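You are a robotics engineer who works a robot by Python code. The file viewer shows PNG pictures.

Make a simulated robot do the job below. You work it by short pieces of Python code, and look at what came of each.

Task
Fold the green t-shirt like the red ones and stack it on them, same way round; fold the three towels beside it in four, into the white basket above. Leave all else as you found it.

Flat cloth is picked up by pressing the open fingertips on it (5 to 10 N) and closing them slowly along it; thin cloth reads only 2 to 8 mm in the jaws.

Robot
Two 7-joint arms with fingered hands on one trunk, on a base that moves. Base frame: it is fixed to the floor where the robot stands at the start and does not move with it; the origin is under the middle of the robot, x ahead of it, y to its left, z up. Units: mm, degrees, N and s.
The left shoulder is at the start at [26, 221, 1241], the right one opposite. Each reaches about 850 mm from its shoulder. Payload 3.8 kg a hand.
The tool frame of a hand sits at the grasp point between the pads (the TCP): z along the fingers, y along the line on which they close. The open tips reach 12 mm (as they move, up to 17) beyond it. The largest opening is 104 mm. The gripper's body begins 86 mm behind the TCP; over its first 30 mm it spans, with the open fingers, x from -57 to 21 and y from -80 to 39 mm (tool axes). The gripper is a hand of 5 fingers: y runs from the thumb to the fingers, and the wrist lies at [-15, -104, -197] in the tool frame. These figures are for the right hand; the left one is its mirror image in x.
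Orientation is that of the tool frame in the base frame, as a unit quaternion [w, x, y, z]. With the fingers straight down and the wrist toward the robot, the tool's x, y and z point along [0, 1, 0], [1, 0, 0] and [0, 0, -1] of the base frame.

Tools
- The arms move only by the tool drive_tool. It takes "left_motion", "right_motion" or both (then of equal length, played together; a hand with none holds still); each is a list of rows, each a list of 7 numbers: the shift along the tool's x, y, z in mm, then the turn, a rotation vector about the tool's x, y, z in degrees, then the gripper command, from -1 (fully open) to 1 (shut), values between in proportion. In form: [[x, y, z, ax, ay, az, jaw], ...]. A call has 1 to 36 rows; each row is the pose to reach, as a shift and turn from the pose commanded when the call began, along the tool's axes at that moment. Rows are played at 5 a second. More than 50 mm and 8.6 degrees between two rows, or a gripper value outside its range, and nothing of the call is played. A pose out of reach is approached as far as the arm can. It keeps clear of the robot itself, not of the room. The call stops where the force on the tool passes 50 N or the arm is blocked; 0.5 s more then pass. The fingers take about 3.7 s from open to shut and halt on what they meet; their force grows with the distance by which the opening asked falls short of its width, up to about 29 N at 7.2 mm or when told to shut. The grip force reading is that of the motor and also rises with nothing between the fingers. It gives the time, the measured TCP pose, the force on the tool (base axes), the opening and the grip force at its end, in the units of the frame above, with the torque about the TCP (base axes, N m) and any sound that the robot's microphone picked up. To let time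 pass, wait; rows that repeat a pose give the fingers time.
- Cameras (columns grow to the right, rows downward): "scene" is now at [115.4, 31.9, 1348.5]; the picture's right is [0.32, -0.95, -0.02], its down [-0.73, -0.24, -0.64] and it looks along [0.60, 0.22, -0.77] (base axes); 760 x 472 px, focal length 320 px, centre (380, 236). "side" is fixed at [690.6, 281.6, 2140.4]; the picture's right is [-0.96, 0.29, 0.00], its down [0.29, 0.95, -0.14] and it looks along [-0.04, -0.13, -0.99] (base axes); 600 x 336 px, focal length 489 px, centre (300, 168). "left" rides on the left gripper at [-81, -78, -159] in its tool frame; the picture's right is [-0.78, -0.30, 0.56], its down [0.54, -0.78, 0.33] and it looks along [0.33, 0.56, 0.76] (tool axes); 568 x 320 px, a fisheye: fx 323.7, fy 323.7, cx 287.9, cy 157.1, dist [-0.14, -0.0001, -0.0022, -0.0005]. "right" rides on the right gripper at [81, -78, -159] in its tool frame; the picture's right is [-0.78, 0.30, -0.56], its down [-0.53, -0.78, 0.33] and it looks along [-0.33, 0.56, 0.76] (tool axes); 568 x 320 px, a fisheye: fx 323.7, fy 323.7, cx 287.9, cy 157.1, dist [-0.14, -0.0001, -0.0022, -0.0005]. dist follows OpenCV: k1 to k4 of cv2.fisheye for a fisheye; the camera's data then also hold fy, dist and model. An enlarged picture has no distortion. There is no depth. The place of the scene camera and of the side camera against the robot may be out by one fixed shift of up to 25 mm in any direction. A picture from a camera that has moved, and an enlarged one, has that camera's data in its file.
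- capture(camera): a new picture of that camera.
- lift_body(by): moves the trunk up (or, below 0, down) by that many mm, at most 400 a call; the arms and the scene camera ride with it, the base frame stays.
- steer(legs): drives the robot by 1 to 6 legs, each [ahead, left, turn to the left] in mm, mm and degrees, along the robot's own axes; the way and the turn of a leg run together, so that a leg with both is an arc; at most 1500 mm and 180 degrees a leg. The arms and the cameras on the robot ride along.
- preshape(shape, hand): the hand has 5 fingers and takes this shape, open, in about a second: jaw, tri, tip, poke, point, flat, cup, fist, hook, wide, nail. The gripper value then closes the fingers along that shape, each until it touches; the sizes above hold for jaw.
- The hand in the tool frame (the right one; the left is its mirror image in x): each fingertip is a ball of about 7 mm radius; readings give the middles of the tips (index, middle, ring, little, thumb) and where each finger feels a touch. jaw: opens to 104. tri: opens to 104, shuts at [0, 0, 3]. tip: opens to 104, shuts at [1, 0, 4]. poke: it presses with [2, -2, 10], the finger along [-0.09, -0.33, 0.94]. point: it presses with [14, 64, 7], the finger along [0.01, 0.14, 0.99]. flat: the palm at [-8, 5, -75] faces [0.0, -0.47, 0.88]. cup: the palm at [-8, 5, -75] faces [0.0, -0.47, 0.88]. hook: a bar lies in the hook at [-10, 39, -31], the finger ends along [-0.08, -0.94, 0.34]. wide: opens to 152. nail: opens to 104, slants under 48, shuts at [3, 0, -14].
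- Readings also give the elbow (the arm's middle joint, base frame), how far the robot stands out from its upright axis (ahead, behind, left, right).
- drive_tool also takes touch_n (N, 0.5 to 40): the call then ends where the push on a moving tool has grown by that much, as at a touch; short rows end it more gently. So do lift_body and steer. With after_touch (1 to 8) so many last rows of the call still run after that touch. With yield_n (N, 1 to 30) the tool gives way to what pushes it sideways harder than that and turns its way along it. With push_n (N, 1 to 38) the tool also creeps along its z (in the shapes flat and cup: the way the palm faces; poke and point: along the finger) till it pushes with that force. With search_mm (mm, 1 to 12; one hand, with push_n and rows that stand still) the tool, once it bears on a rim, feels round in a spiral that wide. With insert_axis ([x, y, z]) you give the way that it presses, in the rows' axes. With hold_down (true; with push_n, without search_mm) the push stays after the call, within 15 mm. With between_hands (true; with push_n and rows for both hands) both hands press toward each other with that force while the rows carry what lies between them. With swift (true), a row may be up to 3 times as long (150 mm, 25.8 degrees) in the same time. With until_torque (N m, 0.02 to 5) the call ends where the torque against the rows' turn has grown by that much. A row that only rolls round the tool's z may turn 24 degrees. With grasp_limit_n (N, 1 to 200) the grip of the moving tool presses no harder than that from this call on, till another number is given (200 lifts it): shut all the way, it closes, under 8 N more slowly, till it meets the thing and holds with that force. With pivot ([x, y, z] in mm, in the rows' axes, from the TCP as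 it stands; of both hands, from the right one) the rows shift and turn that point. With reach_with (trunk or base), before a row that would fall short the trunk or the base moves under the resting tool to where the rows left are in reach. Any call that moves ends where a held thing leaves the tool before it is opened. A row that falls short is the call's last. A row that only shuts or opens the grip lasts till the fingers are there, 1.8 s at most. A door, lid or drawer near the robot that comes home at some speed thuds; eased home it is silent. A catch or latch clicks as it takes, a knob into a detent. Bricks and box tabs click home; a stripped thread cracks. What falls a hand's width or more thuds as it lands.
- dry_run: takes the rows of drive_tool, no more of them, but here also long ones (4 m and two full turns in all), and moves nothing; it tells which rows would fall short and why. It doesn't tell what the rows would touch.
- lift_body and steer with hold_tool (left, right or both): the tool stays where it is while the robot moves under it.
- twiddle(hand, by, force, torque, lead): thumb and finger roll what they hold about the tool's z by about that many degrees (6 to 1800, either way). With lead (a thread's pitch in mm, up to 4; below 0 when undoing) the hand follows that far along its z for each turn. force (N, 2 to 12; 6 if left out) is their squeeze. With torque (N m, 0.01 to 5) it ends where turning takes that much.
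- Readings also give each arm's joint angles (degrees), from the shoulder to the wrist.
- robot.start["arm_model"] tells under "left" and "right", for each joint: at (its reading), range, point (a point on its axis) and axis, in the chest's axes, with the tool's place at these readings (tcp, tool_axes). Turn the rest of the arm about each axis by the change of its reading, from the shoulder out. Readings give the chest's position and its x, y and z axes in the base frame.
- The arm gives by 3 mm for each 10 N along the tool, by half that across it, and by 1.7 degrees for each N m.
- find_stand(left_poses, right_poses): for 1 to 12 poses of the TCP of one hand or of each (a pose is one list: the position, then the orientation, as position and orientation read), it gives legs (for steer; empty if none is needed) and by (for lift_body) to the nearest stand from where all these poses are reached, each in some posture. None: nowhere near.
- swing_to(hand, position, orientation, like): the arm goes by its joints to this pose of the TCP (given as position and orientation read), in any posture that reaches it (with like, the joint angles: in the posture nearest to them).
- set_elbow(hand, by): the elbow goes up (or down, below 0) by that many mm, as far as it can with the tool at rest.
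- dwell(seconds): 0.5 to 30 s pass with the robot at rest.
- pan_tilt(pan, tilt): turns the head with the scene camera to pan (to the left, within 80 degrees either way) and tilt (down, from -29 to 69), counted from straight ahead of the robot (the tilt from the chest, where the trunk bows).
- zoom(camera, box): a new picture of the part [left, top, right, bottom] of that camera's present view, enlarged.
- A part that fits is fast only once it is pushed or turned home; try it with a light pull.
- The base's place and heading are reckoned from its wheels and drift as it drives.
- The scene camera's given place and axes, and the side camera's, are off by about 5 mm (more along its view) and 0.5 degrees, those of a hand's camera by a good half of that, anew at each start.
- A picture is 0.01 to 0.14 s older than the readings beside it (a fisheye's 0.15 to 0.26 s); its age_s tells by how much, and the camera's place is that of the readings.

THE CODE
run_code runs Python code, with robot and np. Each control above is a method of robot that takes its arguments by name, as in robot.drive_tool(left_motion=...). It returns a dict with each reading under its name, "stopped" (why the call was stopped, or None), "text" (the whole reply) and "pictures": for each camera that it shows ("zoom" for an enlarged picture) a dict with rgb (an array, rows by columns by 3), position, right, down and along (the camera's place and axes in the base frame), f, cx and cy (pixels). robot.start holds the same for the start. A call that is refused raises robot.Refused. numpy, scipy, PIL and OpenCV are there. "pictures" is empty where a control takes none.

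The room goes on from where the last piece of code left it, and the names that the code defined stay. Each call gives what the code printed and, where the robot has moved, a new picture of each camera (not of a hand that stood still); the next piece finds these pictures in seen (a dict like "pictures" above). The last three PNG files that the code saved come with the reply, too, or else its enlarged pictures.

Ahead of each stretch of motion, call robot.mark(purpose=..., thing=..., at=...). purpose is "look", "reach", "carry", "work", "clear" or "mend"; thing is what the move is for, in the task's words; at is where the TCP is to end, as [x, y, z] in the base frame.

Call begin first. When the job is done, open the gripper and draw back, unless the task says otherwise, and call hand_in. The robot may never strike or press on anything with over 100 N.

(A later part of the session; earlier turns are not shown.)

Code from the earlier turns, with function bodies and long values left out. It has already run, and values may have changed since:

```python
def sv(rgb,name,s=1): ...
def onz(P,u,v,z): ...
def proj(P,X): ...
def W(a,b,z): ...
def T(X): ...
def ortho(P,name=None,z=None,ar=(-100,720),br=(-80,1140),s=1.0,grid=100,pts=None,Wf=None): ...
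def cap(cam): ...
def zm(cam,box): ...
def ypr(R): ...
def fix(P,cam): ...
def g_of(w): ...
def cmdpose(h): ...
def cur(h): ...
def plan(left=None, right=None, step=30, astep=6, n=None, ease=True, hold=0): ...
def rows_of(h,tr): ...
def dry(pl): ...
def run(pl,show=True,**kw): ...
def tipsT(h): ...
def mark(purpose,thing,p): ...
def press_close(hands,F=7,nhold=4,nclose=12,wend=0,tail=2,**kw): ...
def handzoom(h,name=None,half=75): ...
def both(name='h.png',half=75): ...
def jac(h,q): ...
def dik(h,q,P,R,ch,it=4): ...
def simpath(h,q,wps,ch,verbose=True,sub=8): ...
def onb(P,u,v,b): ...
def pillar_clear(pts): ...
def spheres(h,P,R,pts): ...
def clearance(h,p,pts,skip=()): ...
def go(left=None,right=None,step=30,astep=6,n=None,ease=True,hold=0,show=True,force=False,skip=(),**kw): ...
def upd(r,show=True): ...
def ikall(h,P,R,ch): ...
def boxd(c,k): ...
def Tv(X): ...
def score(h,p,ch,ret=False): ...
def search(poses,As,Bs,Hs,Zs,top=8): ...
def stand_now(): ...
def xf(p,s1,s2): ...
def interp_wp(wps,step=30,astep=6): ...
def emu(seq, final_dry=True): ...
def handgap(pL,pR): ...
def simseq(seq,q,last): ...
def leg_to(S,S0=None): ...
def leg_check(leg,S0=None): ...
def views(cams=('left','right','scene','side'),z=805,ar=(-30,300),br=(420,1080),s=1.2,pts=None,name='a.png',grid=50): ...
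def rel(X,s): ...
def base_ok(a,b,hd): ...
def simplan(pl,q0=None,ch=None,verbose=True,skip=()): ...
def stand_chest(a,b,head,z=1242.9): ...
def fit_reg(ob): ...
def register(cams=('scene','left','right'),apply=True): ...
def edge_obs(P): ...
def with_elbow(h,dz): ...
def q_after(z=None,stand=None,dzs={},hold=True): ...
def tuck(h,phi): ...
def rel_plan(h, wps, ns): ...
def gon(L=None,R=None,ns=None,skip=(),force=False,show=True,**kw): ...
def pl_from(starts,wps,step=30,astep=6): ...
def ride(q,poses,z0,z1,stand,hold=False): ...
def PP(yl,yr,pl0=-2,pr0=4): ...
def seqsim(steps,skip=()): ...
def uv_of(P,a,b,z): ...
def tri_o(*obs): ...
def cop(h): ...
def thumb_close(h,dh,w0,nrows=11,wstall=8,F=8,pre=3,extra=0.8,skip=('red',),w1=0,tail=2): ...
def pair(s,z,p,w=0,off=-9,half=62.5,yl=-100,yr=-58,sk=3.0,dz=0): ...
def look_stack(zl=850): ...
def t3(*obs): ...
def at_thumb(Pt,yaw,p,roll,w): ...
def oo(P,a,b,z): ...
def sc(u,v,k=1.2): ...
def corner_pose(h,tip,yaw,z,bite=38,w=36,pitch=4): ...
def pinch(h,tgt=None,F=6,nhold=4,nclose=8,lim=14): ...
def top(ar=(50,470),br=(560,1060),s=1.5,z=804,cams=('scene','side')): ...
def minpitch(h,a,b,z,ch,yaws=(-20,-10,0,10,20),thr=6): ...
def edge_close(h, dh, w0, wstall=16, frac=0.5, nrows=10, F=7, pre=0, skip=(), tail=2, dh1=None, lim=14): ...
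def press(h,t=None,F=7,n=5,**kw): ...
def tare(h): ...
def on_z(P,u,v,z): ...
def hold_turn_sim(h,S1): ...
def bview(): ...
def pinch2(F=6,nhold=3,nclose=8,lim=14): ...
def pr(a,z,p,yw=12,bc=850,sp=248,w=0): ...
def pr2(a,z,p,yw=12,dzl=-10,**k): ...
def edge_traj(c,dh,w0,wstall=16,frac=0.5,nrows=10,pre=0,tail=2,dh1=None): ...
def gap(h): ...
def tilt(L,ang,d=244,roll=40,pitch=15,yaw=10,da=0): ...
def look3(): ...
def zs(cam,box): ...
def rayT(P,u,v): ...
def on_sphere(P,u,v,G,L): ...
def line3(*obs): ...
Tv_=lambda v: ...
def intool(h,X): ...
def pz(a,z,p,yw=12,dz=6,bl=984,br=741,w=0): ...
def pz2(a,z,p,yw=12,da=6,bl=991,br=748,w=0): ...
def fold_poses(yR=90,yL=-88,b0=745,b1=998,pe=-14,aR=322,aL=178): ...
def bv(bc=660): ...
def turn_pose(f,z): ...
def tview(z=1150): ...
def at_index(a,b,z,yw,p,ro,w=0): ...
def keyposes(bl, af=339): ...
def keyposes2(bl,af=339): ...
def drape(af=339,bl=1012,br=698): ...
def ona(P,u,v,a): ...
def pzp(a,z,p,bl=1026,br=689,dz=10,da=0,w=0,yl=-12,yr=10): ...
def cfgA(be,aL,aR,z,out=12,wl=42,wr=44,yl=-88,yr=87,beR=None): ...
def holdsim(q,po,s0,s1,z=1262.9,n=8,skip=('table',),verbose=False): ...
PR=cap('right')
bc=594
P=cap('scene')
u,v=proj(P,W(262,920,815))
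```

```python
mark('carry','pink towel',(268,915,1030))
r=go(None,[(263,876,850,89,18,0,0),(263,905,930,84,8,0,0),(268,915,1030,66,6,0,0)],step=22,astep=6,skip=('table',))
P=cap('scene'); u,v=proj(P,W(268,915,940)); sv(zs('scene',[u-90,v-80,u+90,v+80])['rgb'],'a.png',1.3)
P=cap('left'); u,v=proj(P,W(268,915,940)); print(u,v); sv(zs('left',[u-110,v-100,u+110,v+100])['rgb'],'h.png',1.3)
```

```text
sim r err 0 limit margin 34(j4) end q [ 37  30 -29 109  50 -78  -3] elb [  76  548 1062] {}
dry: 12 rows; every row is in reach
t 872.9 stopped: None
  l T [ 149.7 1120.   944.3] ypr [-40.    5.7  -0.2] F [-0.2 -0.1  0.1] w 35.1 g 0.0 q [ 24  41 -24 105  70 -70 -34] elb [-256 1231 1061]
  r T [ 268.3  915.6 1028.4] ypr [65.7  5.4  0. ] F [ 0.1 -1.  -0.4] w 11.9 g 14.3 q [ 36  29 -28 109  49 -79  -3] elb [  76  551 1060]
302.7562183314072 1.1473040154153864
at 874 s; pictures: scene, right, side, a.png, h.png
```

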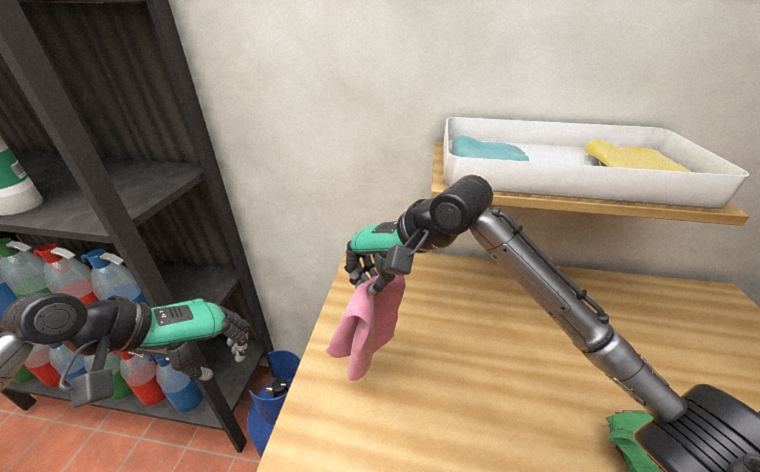

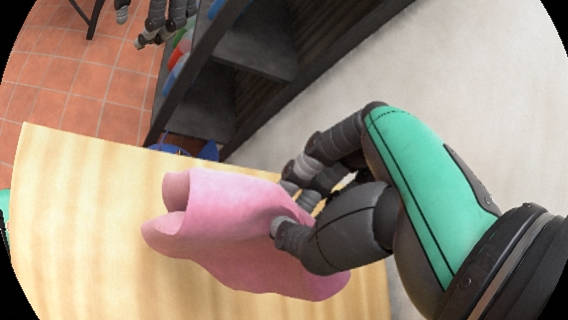

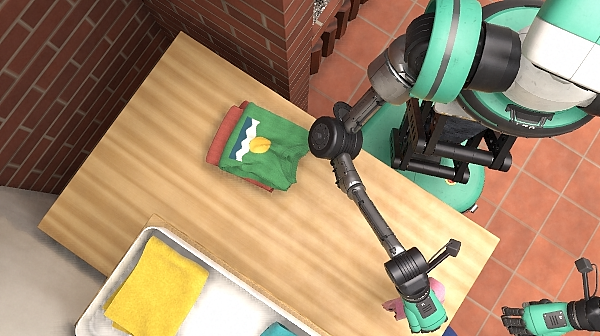

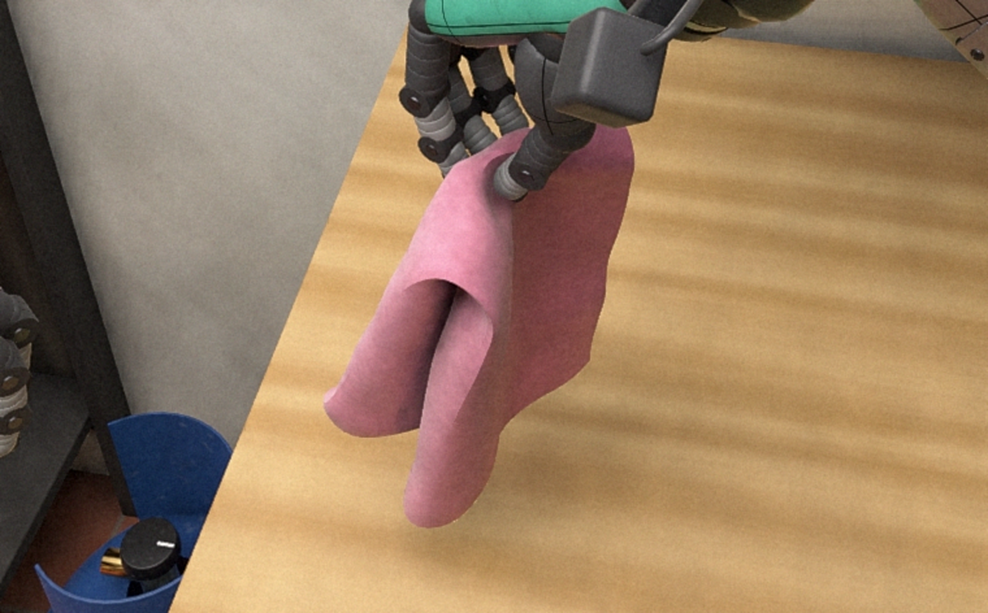

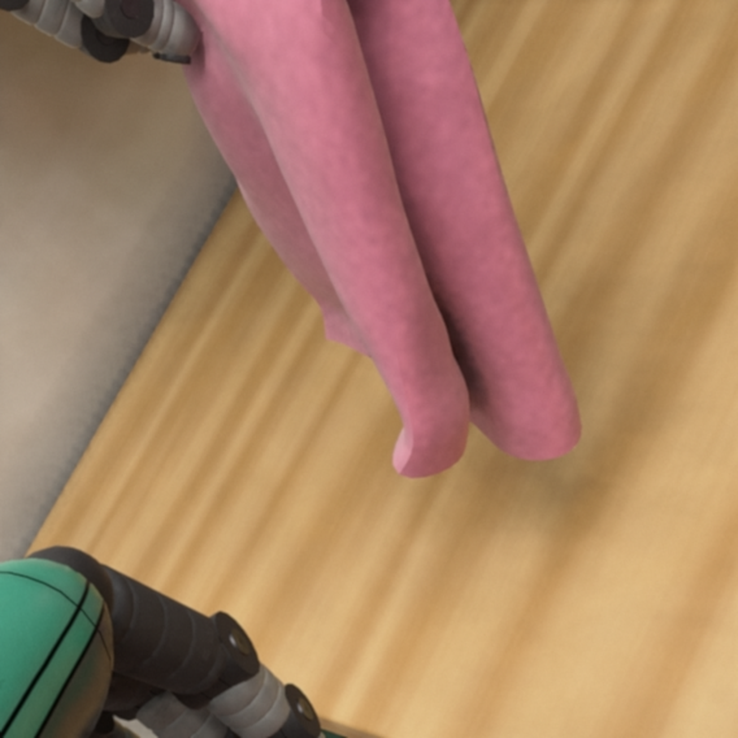

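```python
bc=596
wps=[(285,820,1150,38,15,0,0),(330,670,1270,10,27,0,0),(368,bc,1315,0,32,0,0)]
seqsim([('move',None,wps,('table',)),('move',None,[(430,bc,1295,0,27,0,0),(490,bc,1262,0,20,0,0),(550,bc,1228,0,16,0,0),(595,bc,1198,0,16,0,0),(614,bc,1172,0,17,0,0)],('table',))])
mark('carry','pink towel',wps[-1][:3])
r=go(None,wps,step=30,astep=6,skip=('table',))
P=cap('scene'); u,v=proj(P,W(400,bc,1220)); sv(zs('scene',[u-130,v-110,u+130,v+110])['rgb'],'a.png',1.4)
sv(zs('side',[170,190,370,336])['rgb'],'b.png',1.6)
```

```text
-- move 
sim r err 0 limit margin 11(j4) end q [ 41  52   9 124  31 -97  28] elb [  80  439 1146] {}
sim l err 0 limit margin 39(j4) end q [ 24  41 -24 105  71 -70 -34] elb [-256 1229 1061] {}
-- move 
sim r err 0 limit margin 18(j6) end q [ 72  35 -18  48  24 -63   9] elb [ 153  547 1208] {'shelf': (68, 'hand0'), 'wall': (21, 'hand0'), 'bskF': (21, 'hand0')}
sim l err 0 limit margin 39(j4) end q [ 24  41 -24 105  71 -70 -34] elb [-256 1229 1061] {}
sim r err 0 limit margin 11(j4) end q [ 41  53   9 124  31 -97  28] elb [  80  440 1145] {}
dry: 17 rows; every row is in reach
t 878.1 stopped: None
  l T [ 149.5 1120.1  944.4] ypr [-40.    5.3   0.1] F [-0.1 -0.2  0.2] w 35.1 g 0.0 q [ 24  41 -24 105  70 -70 -33] elb [-256 1231 1061]
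  r T [ 368.8  595.8 1315.1] ypr [ 0.3 32.1 -0.2] F [ 0.  -0.3 -0.5] w 9.5 g 13.9 q [ 41  53  10 124  31 -96  28] elb [  80  440 1145]
at 879 s; pictures: scene, right, side, a.png, b.png
```

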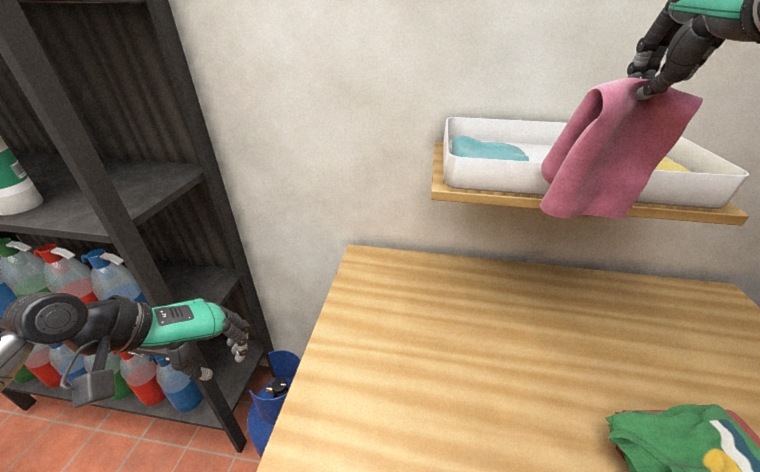

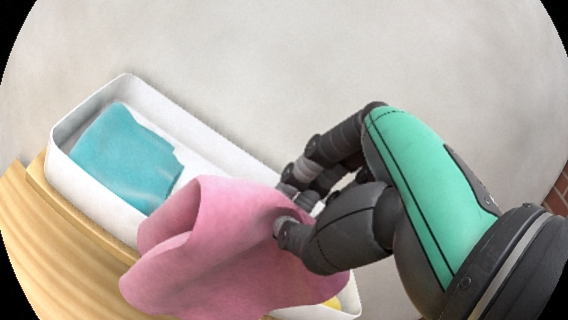

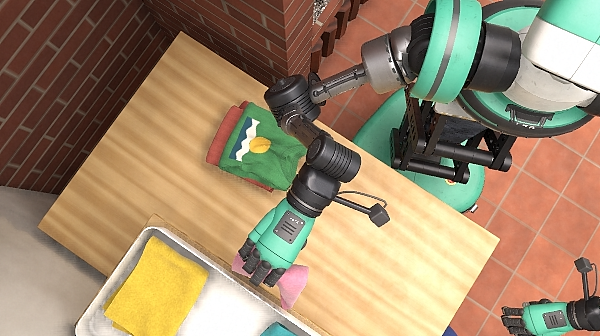

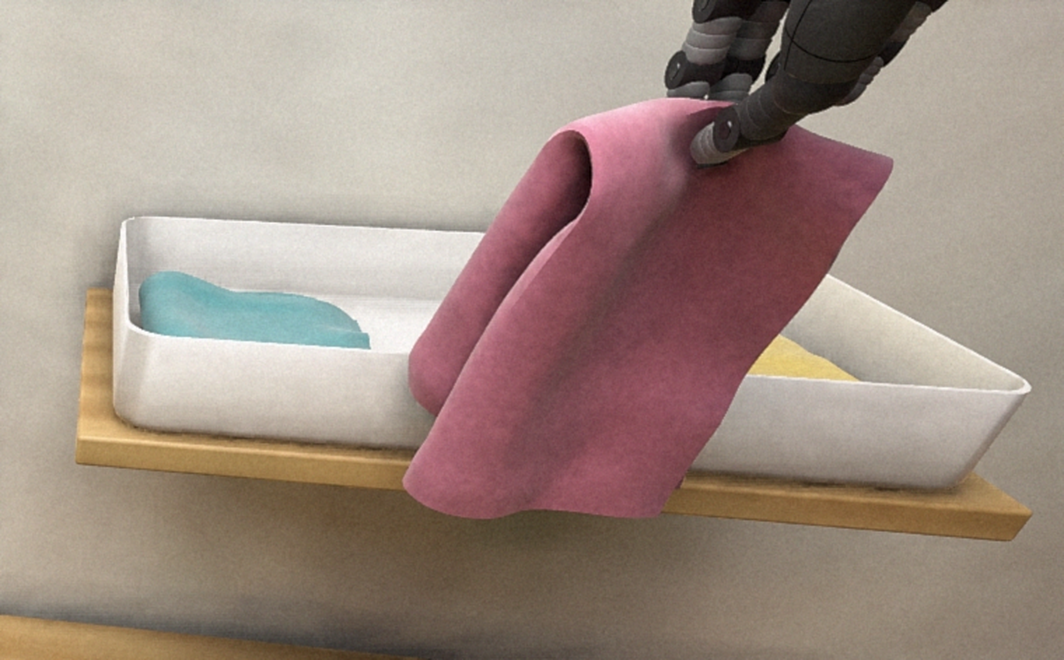

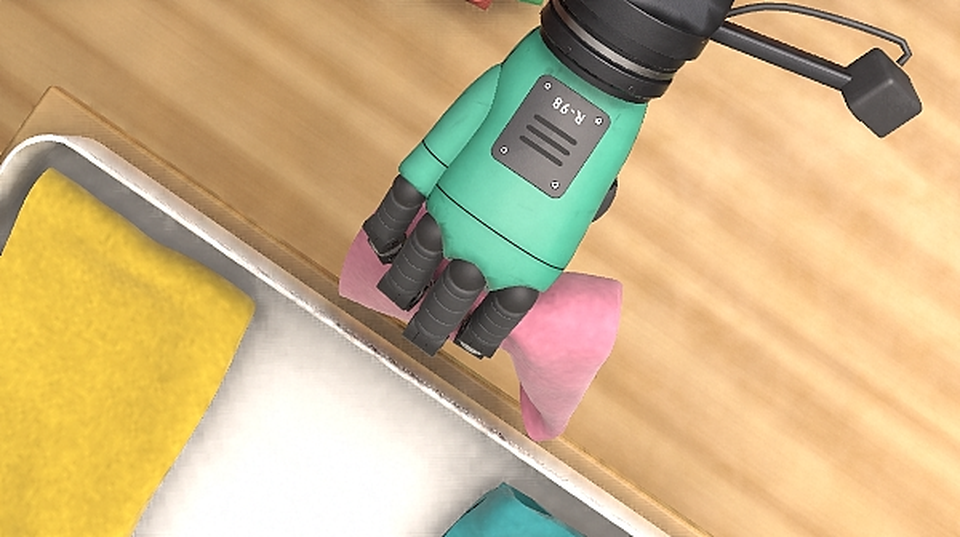

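```python
wps=[(430,bc,1294,-6,27,0,0),(490,bc,1260,-7,20,0,0),(535,bc,1232,-6,16,0,0)]
mark('carry','pink towel',wps[-1][:3])
r=go(None,wps,step=18,astep=5,skip=('table',))
P=cap('scene'); u,v=proj(P,W(480,bc,1200)); sv(zs('scene',[u-110,v-80,u+110,v+70])['rgb'],'a.png',1.5)
sv(zs('side',[170,200,370,336])['rgb'],'b.png',1.6)
sv(cap('right')['rgb'],'h.png',2)
```

```text
sim r err 0 limit margin 18(j6) end q [ 65  42 -15  76  22 -84  22] elb [ 138  512 1186] {}
dry: 12 rows; every row is in reach
t 882.4 stopped: None
  l T [ 149.5 1120.1  944.4] ypr [-40.    5.3   0.1] F [-0.1 -0.2 -0.1] w 35.1 g 0.1 q [ 24  41 -24 105  70 -70 -33] elb [-256 1231 1061]
  r T [ 534.3  596.4 1231.7] ypr [-6.3 16.   0.2] F [ 0.2 -0.7 -0.1] w 9.2 g 14.5 q [ 65  41 -14  77  21 -84  22] elb [ 138  514 1184]
at 883 s; pictures: scene, right, side, a.png, b.png, h.png
```

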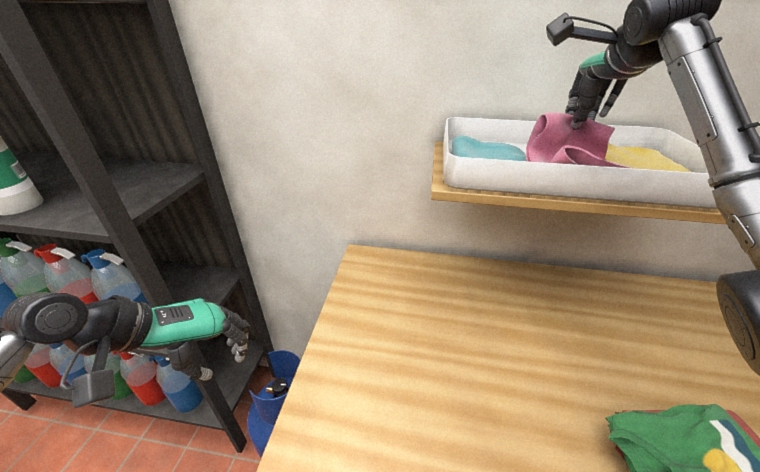

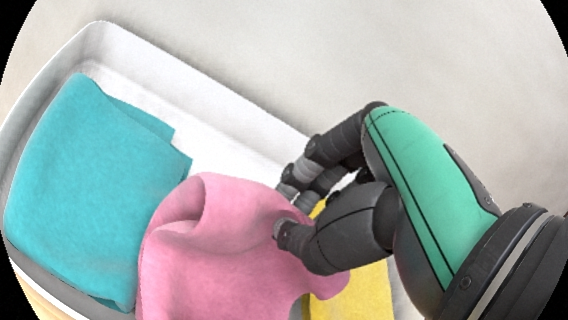

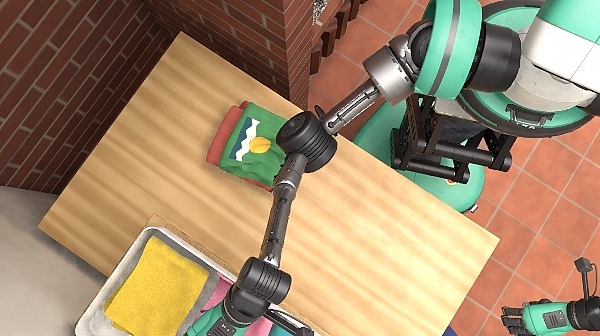

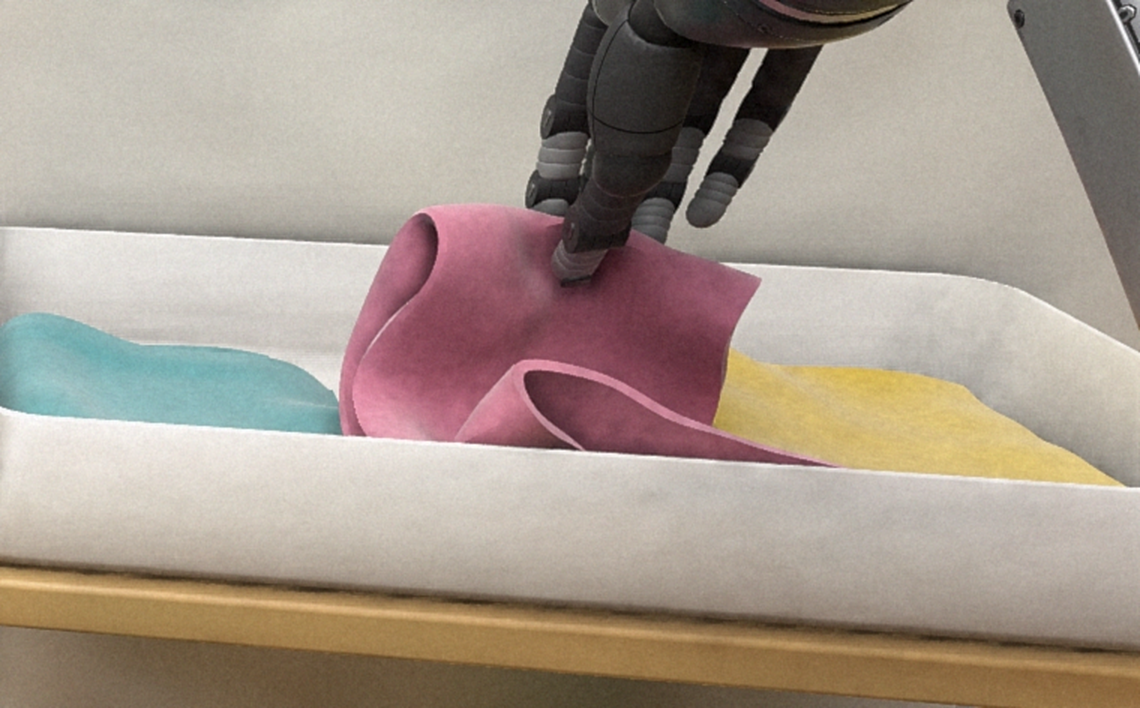

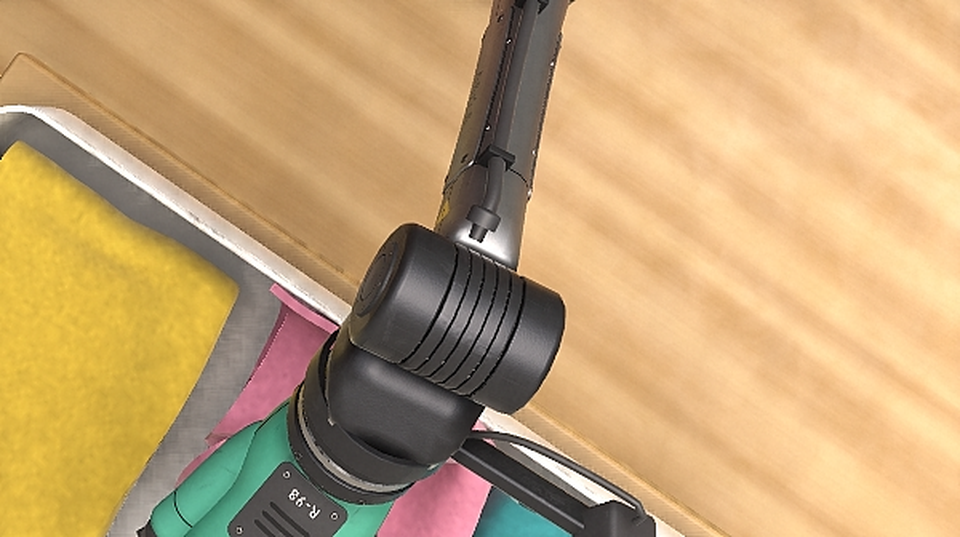

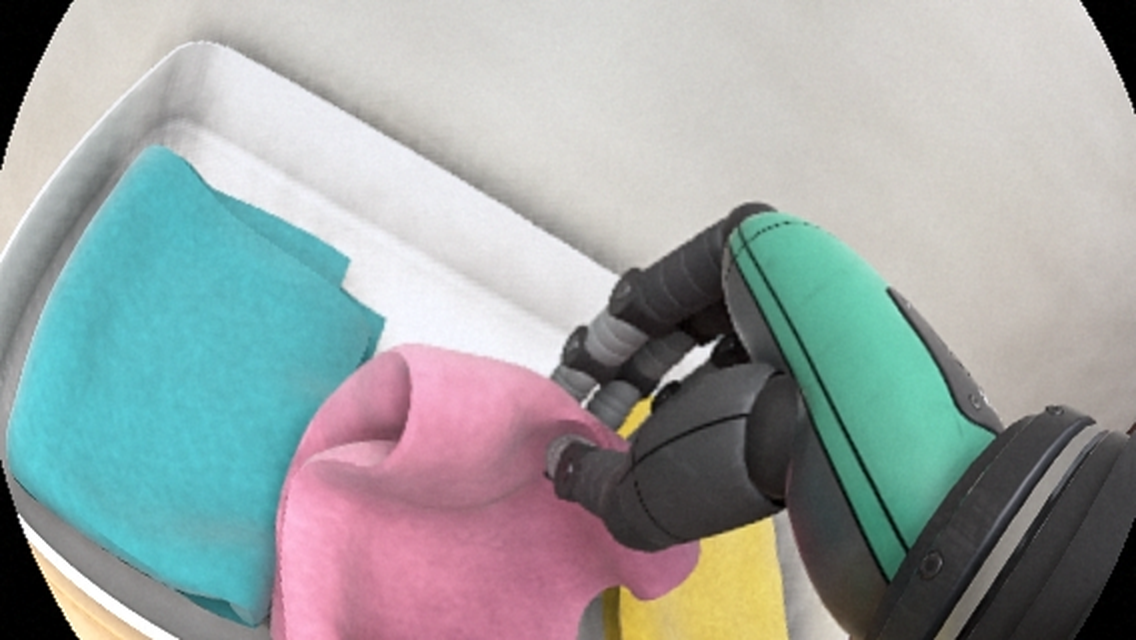

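```python
wps=[(580,bc,1203,-5,16,0,0),(610,bc,1174,-4,17,0,0)]
mark('carry','pink towel',wps[-1][:3])
r=go(None,wps,step=15,astep=5,skip=('table',),touch_n=6)
P=cap('scene'); u,v=proj(P,W(520,bc,1190)); sv(zs('scene',[u-110,v-70,u+110,v+60])['rgb'],'a.png',1.5)
sv(zs('side',[150,230,330,336])['rgb'],'b.png',1.6)
sv(cap('right')['rgb'],'h.png',2)
```

```text
sim r err 0 limit margin 31(j6) end q [ 71  35 -18  51  20 -65  15] elb [ 152  549 1202] {'wall': (27, 'hand0'), 'bskF': (26, 'hand0')}
dry: 8 rows; every row is in reach
t 886.7 stopped: None
  l T [ 149.5 1120.1  944.4] ypr [-40.    5.3   0.1] F [-0.1 -0.3  0. ] w 35.1 g 0.0 q [ 24  41 -24 105  70 -70 -33] elb [-256 1231 1061]
  r T [ 610.1  596.3 1173.9] ypr [-4.1 16.9 -0.1] F [ 0.1 -0.3  0.4] w 9.2 g 14.4 q [ 72  35 -18  52  19 -66  15] elb [ 153  550 1202]
at 887 s; pictures: scene, right, side, a.png, b.png, h.png
```

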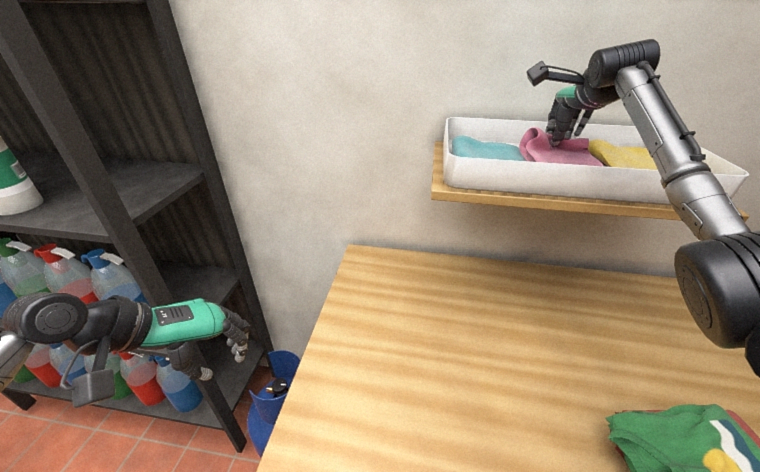

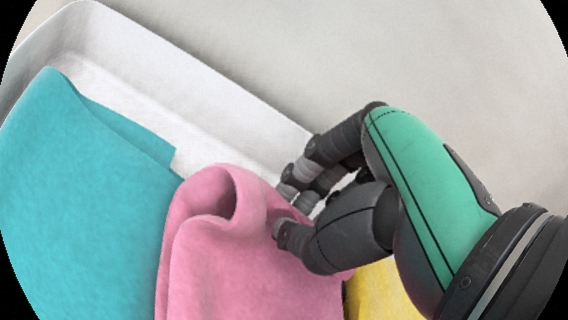

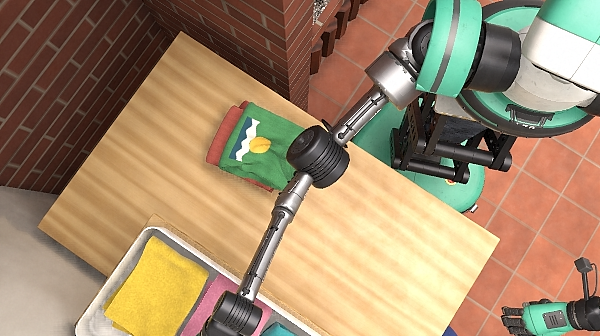

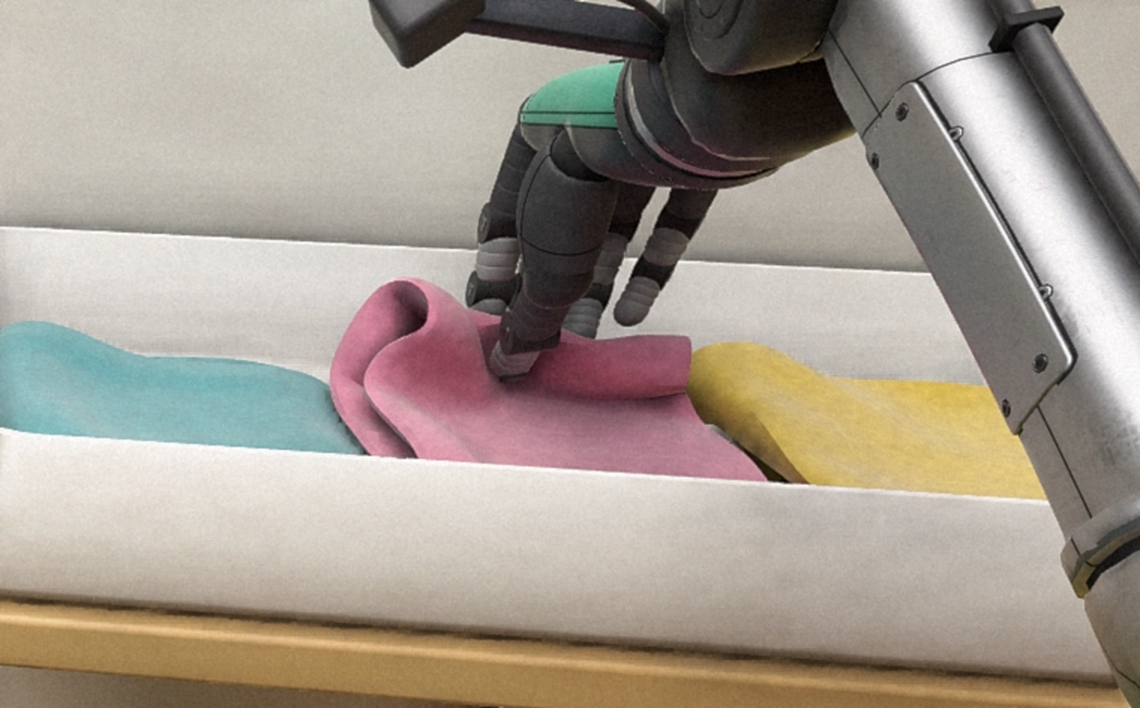

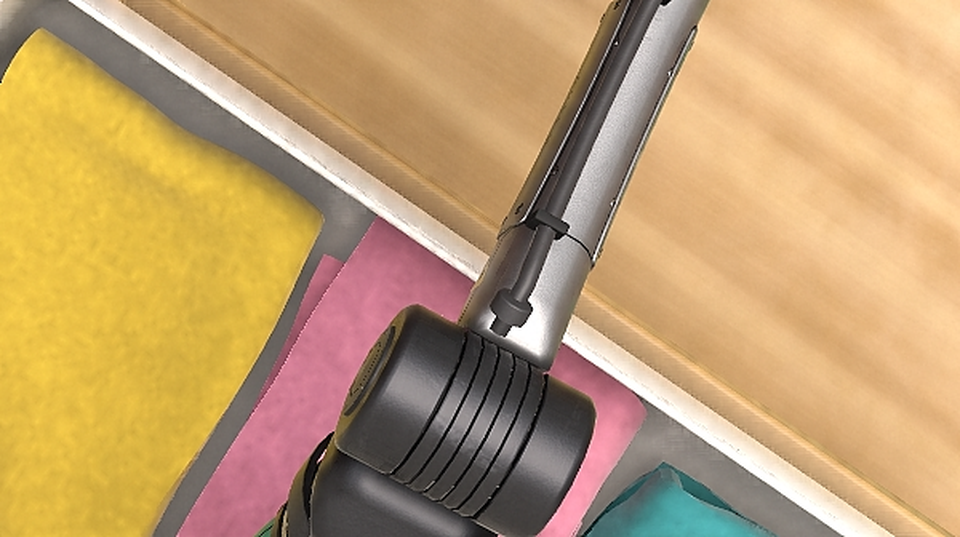

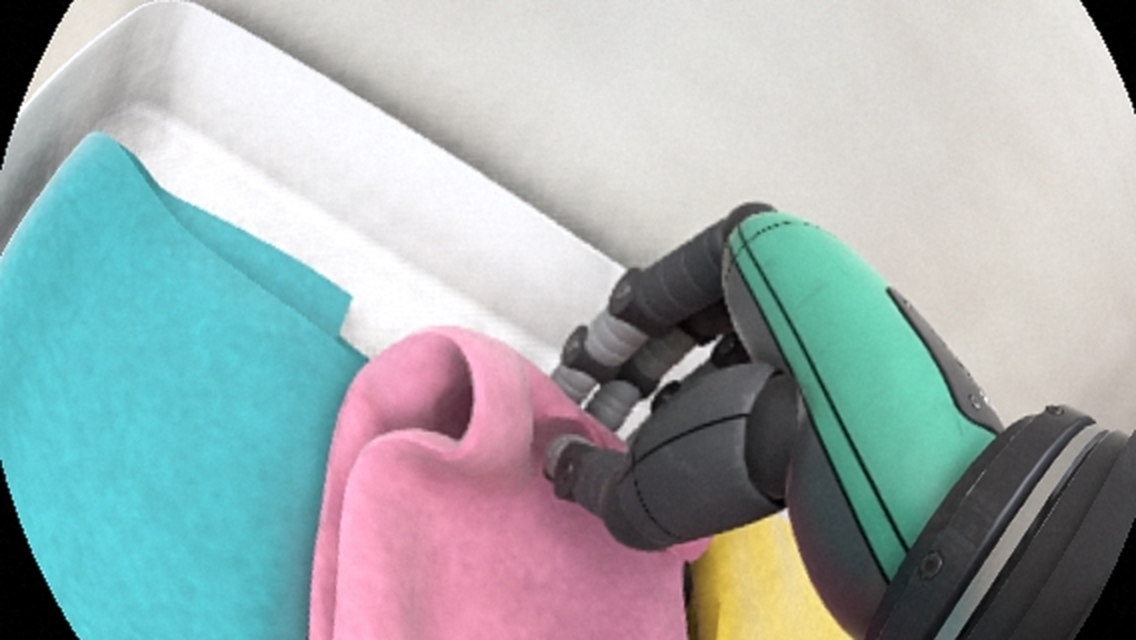

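```python
wps=[(617,bc,1173,-3,16,0,0),(617,bc,1175,-3,16,0,26),(617,bc,1190,-3,17,0,28),(615,bc,1222,-3,19,0,28)]
mark('clear','pink towel',wps[-1][:3])
r=gon(None,wps,[2,3,2,3],skip=('table',),touch_n=6)
P=cap('scene'); u,v=proj(P,W(520,bc,1190)); sv(zs('scene',[u-110,v-70,u+110,v+60])['rgb'],'a.png',1.5)
sv(zs('side',[150,230,330,336])['rgb'],'b.png',1.6)
sv(cap('right')['rgb'],'h.png',2)
```

```text
sim r err 0 limit margin 43(j4) end q [ 78  34 -18  48  19 -66  12] elb [ 158  556 1228] {'shelf': (68, 'hand0'), 'wall': (18, 'hand0'), 'bskF': (19, 'hand0')}
dry: 10 rows; every row is in reach
t 890.7 stopped: None
  l T [ 149.5 1120.1  944.4] ypr [-40.    5.3   0.1] F [-0.1 -0.2  0.1] w 35.1 g 0.2 q [ 24  41 -24 105  70 -70 -33] elb [-256 1231 1061]
  r T [ 615.5  595.4 1222.8] ypr [-2.8 19.1 -0.1] F [ 0.6 -0.8  0.3] w 28.1 g 0.0 q [ 78  34 -18  48  19 -66  11] elb [ 158  556 1229]
at 891 s; pictures: scene, right, side, a.png, b.png, h.png
```

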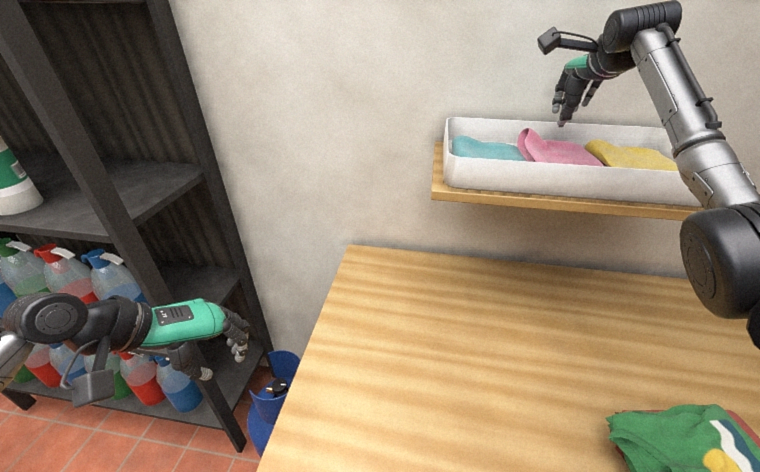

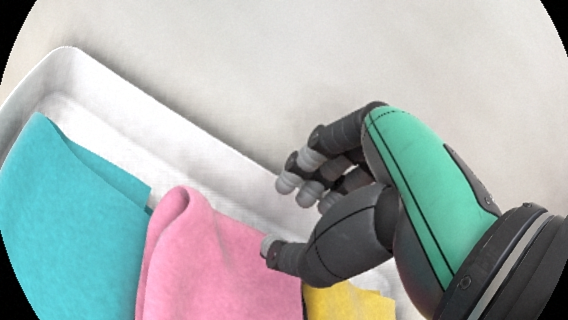

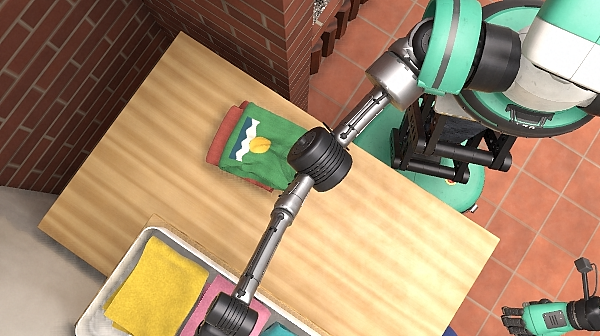

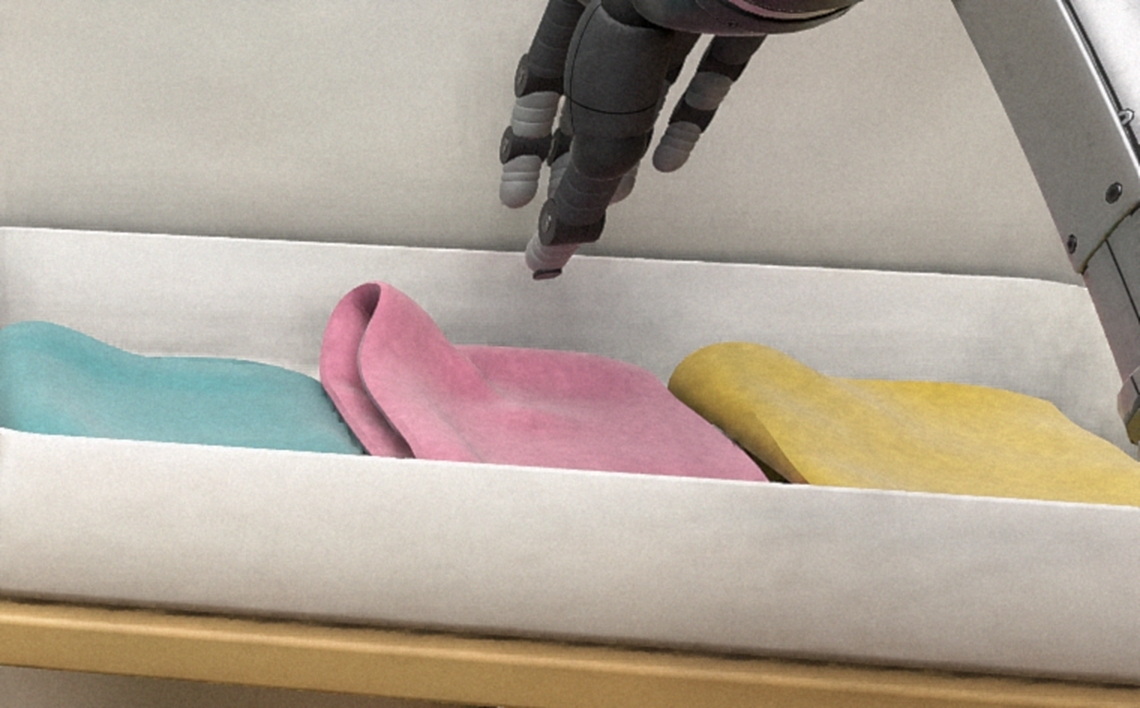

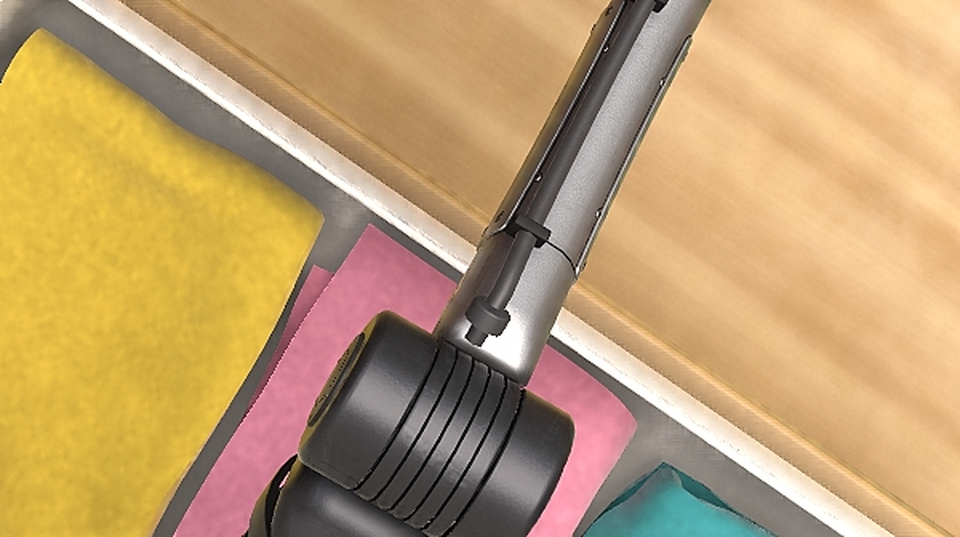

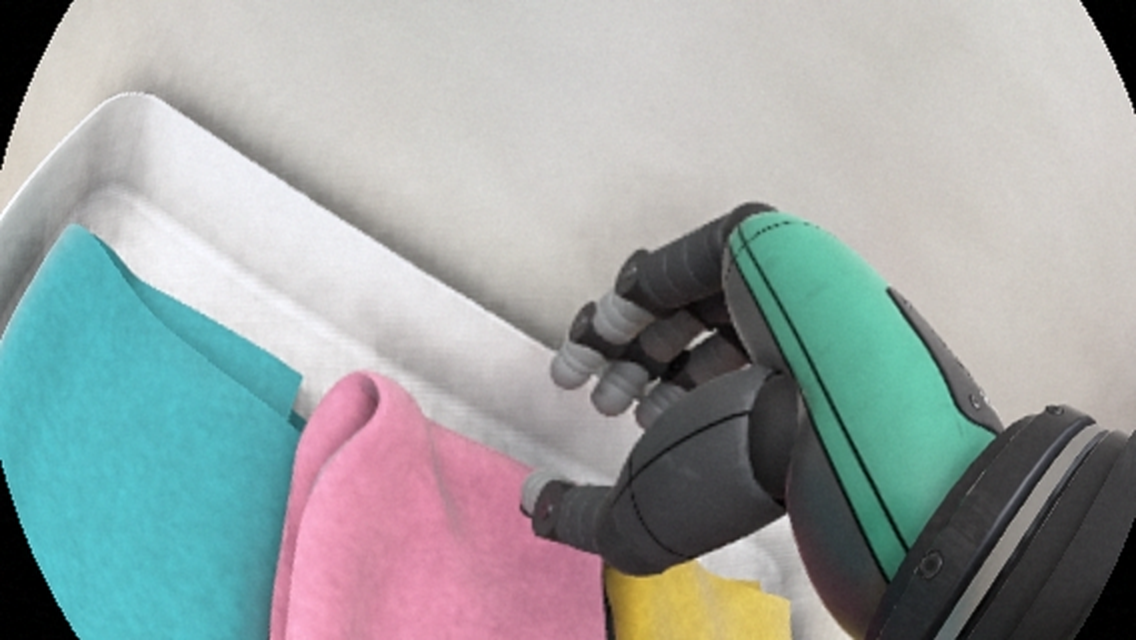

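```python
P=cap('scene'); u,v=proj(P,W(520,bc,1190)); A=zs('scene',[u-110,v-70,u+110,v+60]); PR=cap('right'); B=zs('side',[150,230,330,336])
print('corner',t3((A,375/1.5,285/1.5),(PR,181,187)))
print('base of kink',t3((A,462/1.5,347/1.5),(PR,214,210)))
for n,(u,v,z) in dict(upR=(372,224,1152),upL=(637,422,1155),loR=(315,266,1143),yel=(325,215,1150),teal=(664,463,1150),rim=(450,235,1193),upside=(240,425,1150)).items(): print(n,np.round(T(onz(B,u/1.6,v/1.6,z)),1))
sv(ortho(PR,None,z=1152,ar=(420,690),br=(480,830),s=3,grid=50),'h.png')
```

```text
corner (array([ 618. ,  649.1, 1192.2]), array([6.5, 6.5]))
base of kink (array([ 639.3,  607.5, 1161.6]), array([11.4, 11.4]))
upR [ 442.7  513.6 1152. ]
upL [ 446.6  640.9 1155. ]
loR [ 469.7  503.5 1143. ]
yel [ 450.4  496.2 1150. ]
teal [ 454.3  658.3 1150. ]
rim [ 423.4  543.7 1193. ]
upside [ 533.4  514.7 1150. ]
at 891 s; pictures: h.png
```

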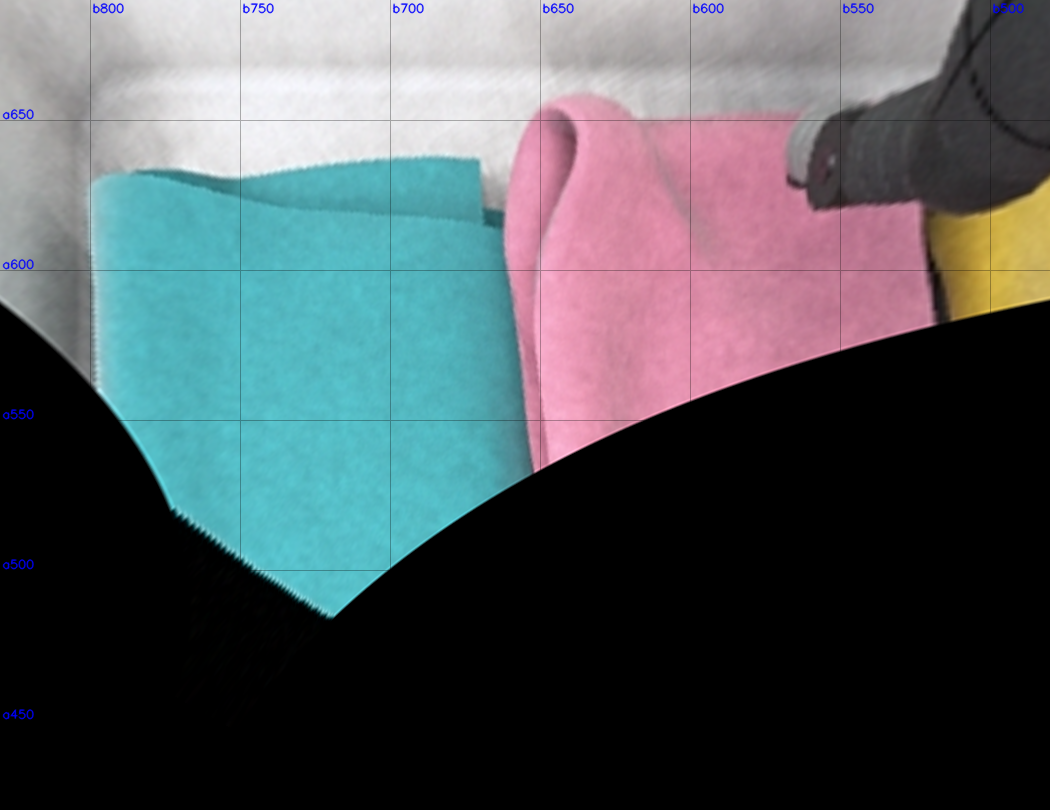

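```python
wps=[(598,618,1208,3,25,0,0),(606,634,1192,6,27,0,0),(622,650,1178,6,29,0,0),(630,655,1166,6,30,0,0)]
pl={'right':rel_plan('right',wps,[3,2,3,3])}; ok,_=simplan(pl,skip=('table',)); print(dry(pl))
mark('work','pink towel',wps[-1][:3])
r=gon(None,wps,[3,2,3,3],skip=('table',),touch_n=4)
P=cap('scene'); u,v=proj(P,W(520,bc,1190)); sv(zs('scene',[u-110,v-70,u+110,v+60])['rgb'],'a.png',1.5)
sv(cap('right')['rgb'],'h.png',2)
```

```text
sim r err 0 limit margin 49(j6) end q [ 63  33 -16  57  22 -49  11] elb [ 143  554 1166] {'shelf': (47, 'hand3'), 'basket': (46, 'fore'), 'wall': (19, 'hand0'), 'bskF': (15, 'hand0')}
dry: 11 rows; every row is in reach
True
sim r err 0 limit margin 49(j6) end q [ 63  33 -16  57  22 -49  11] elb [ 143  554 1166] {'shelf': (47, 'hand3'), 'basket': (46, 'fore'), 'wall': (19, 'hand0'), 'bskF': (15, 'hand0')}
dry: 11 rows; every row is in reach
t 895.0 stopped: None
  l T [ 149.3 1120.1  944.5] ypr [-40.    5.3   0.1] F [-0.3 -0.3  0.2] w 35.1 g 0.1 q [ 24  41 -24 105  70 -70 -33] elb [-256 1231 1061]
  r T [ 628.9  654.8 1166. ] ypr [ 6.1 29.6  0.2] F [ 0.  -0.9  1.6] w 0.0 g 13.9 q [ 63  33 -16  58  22 -50  11] elb [ 143  554 1166]
at 895 s; pictures: scene, right, side, a.png, h.png
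```

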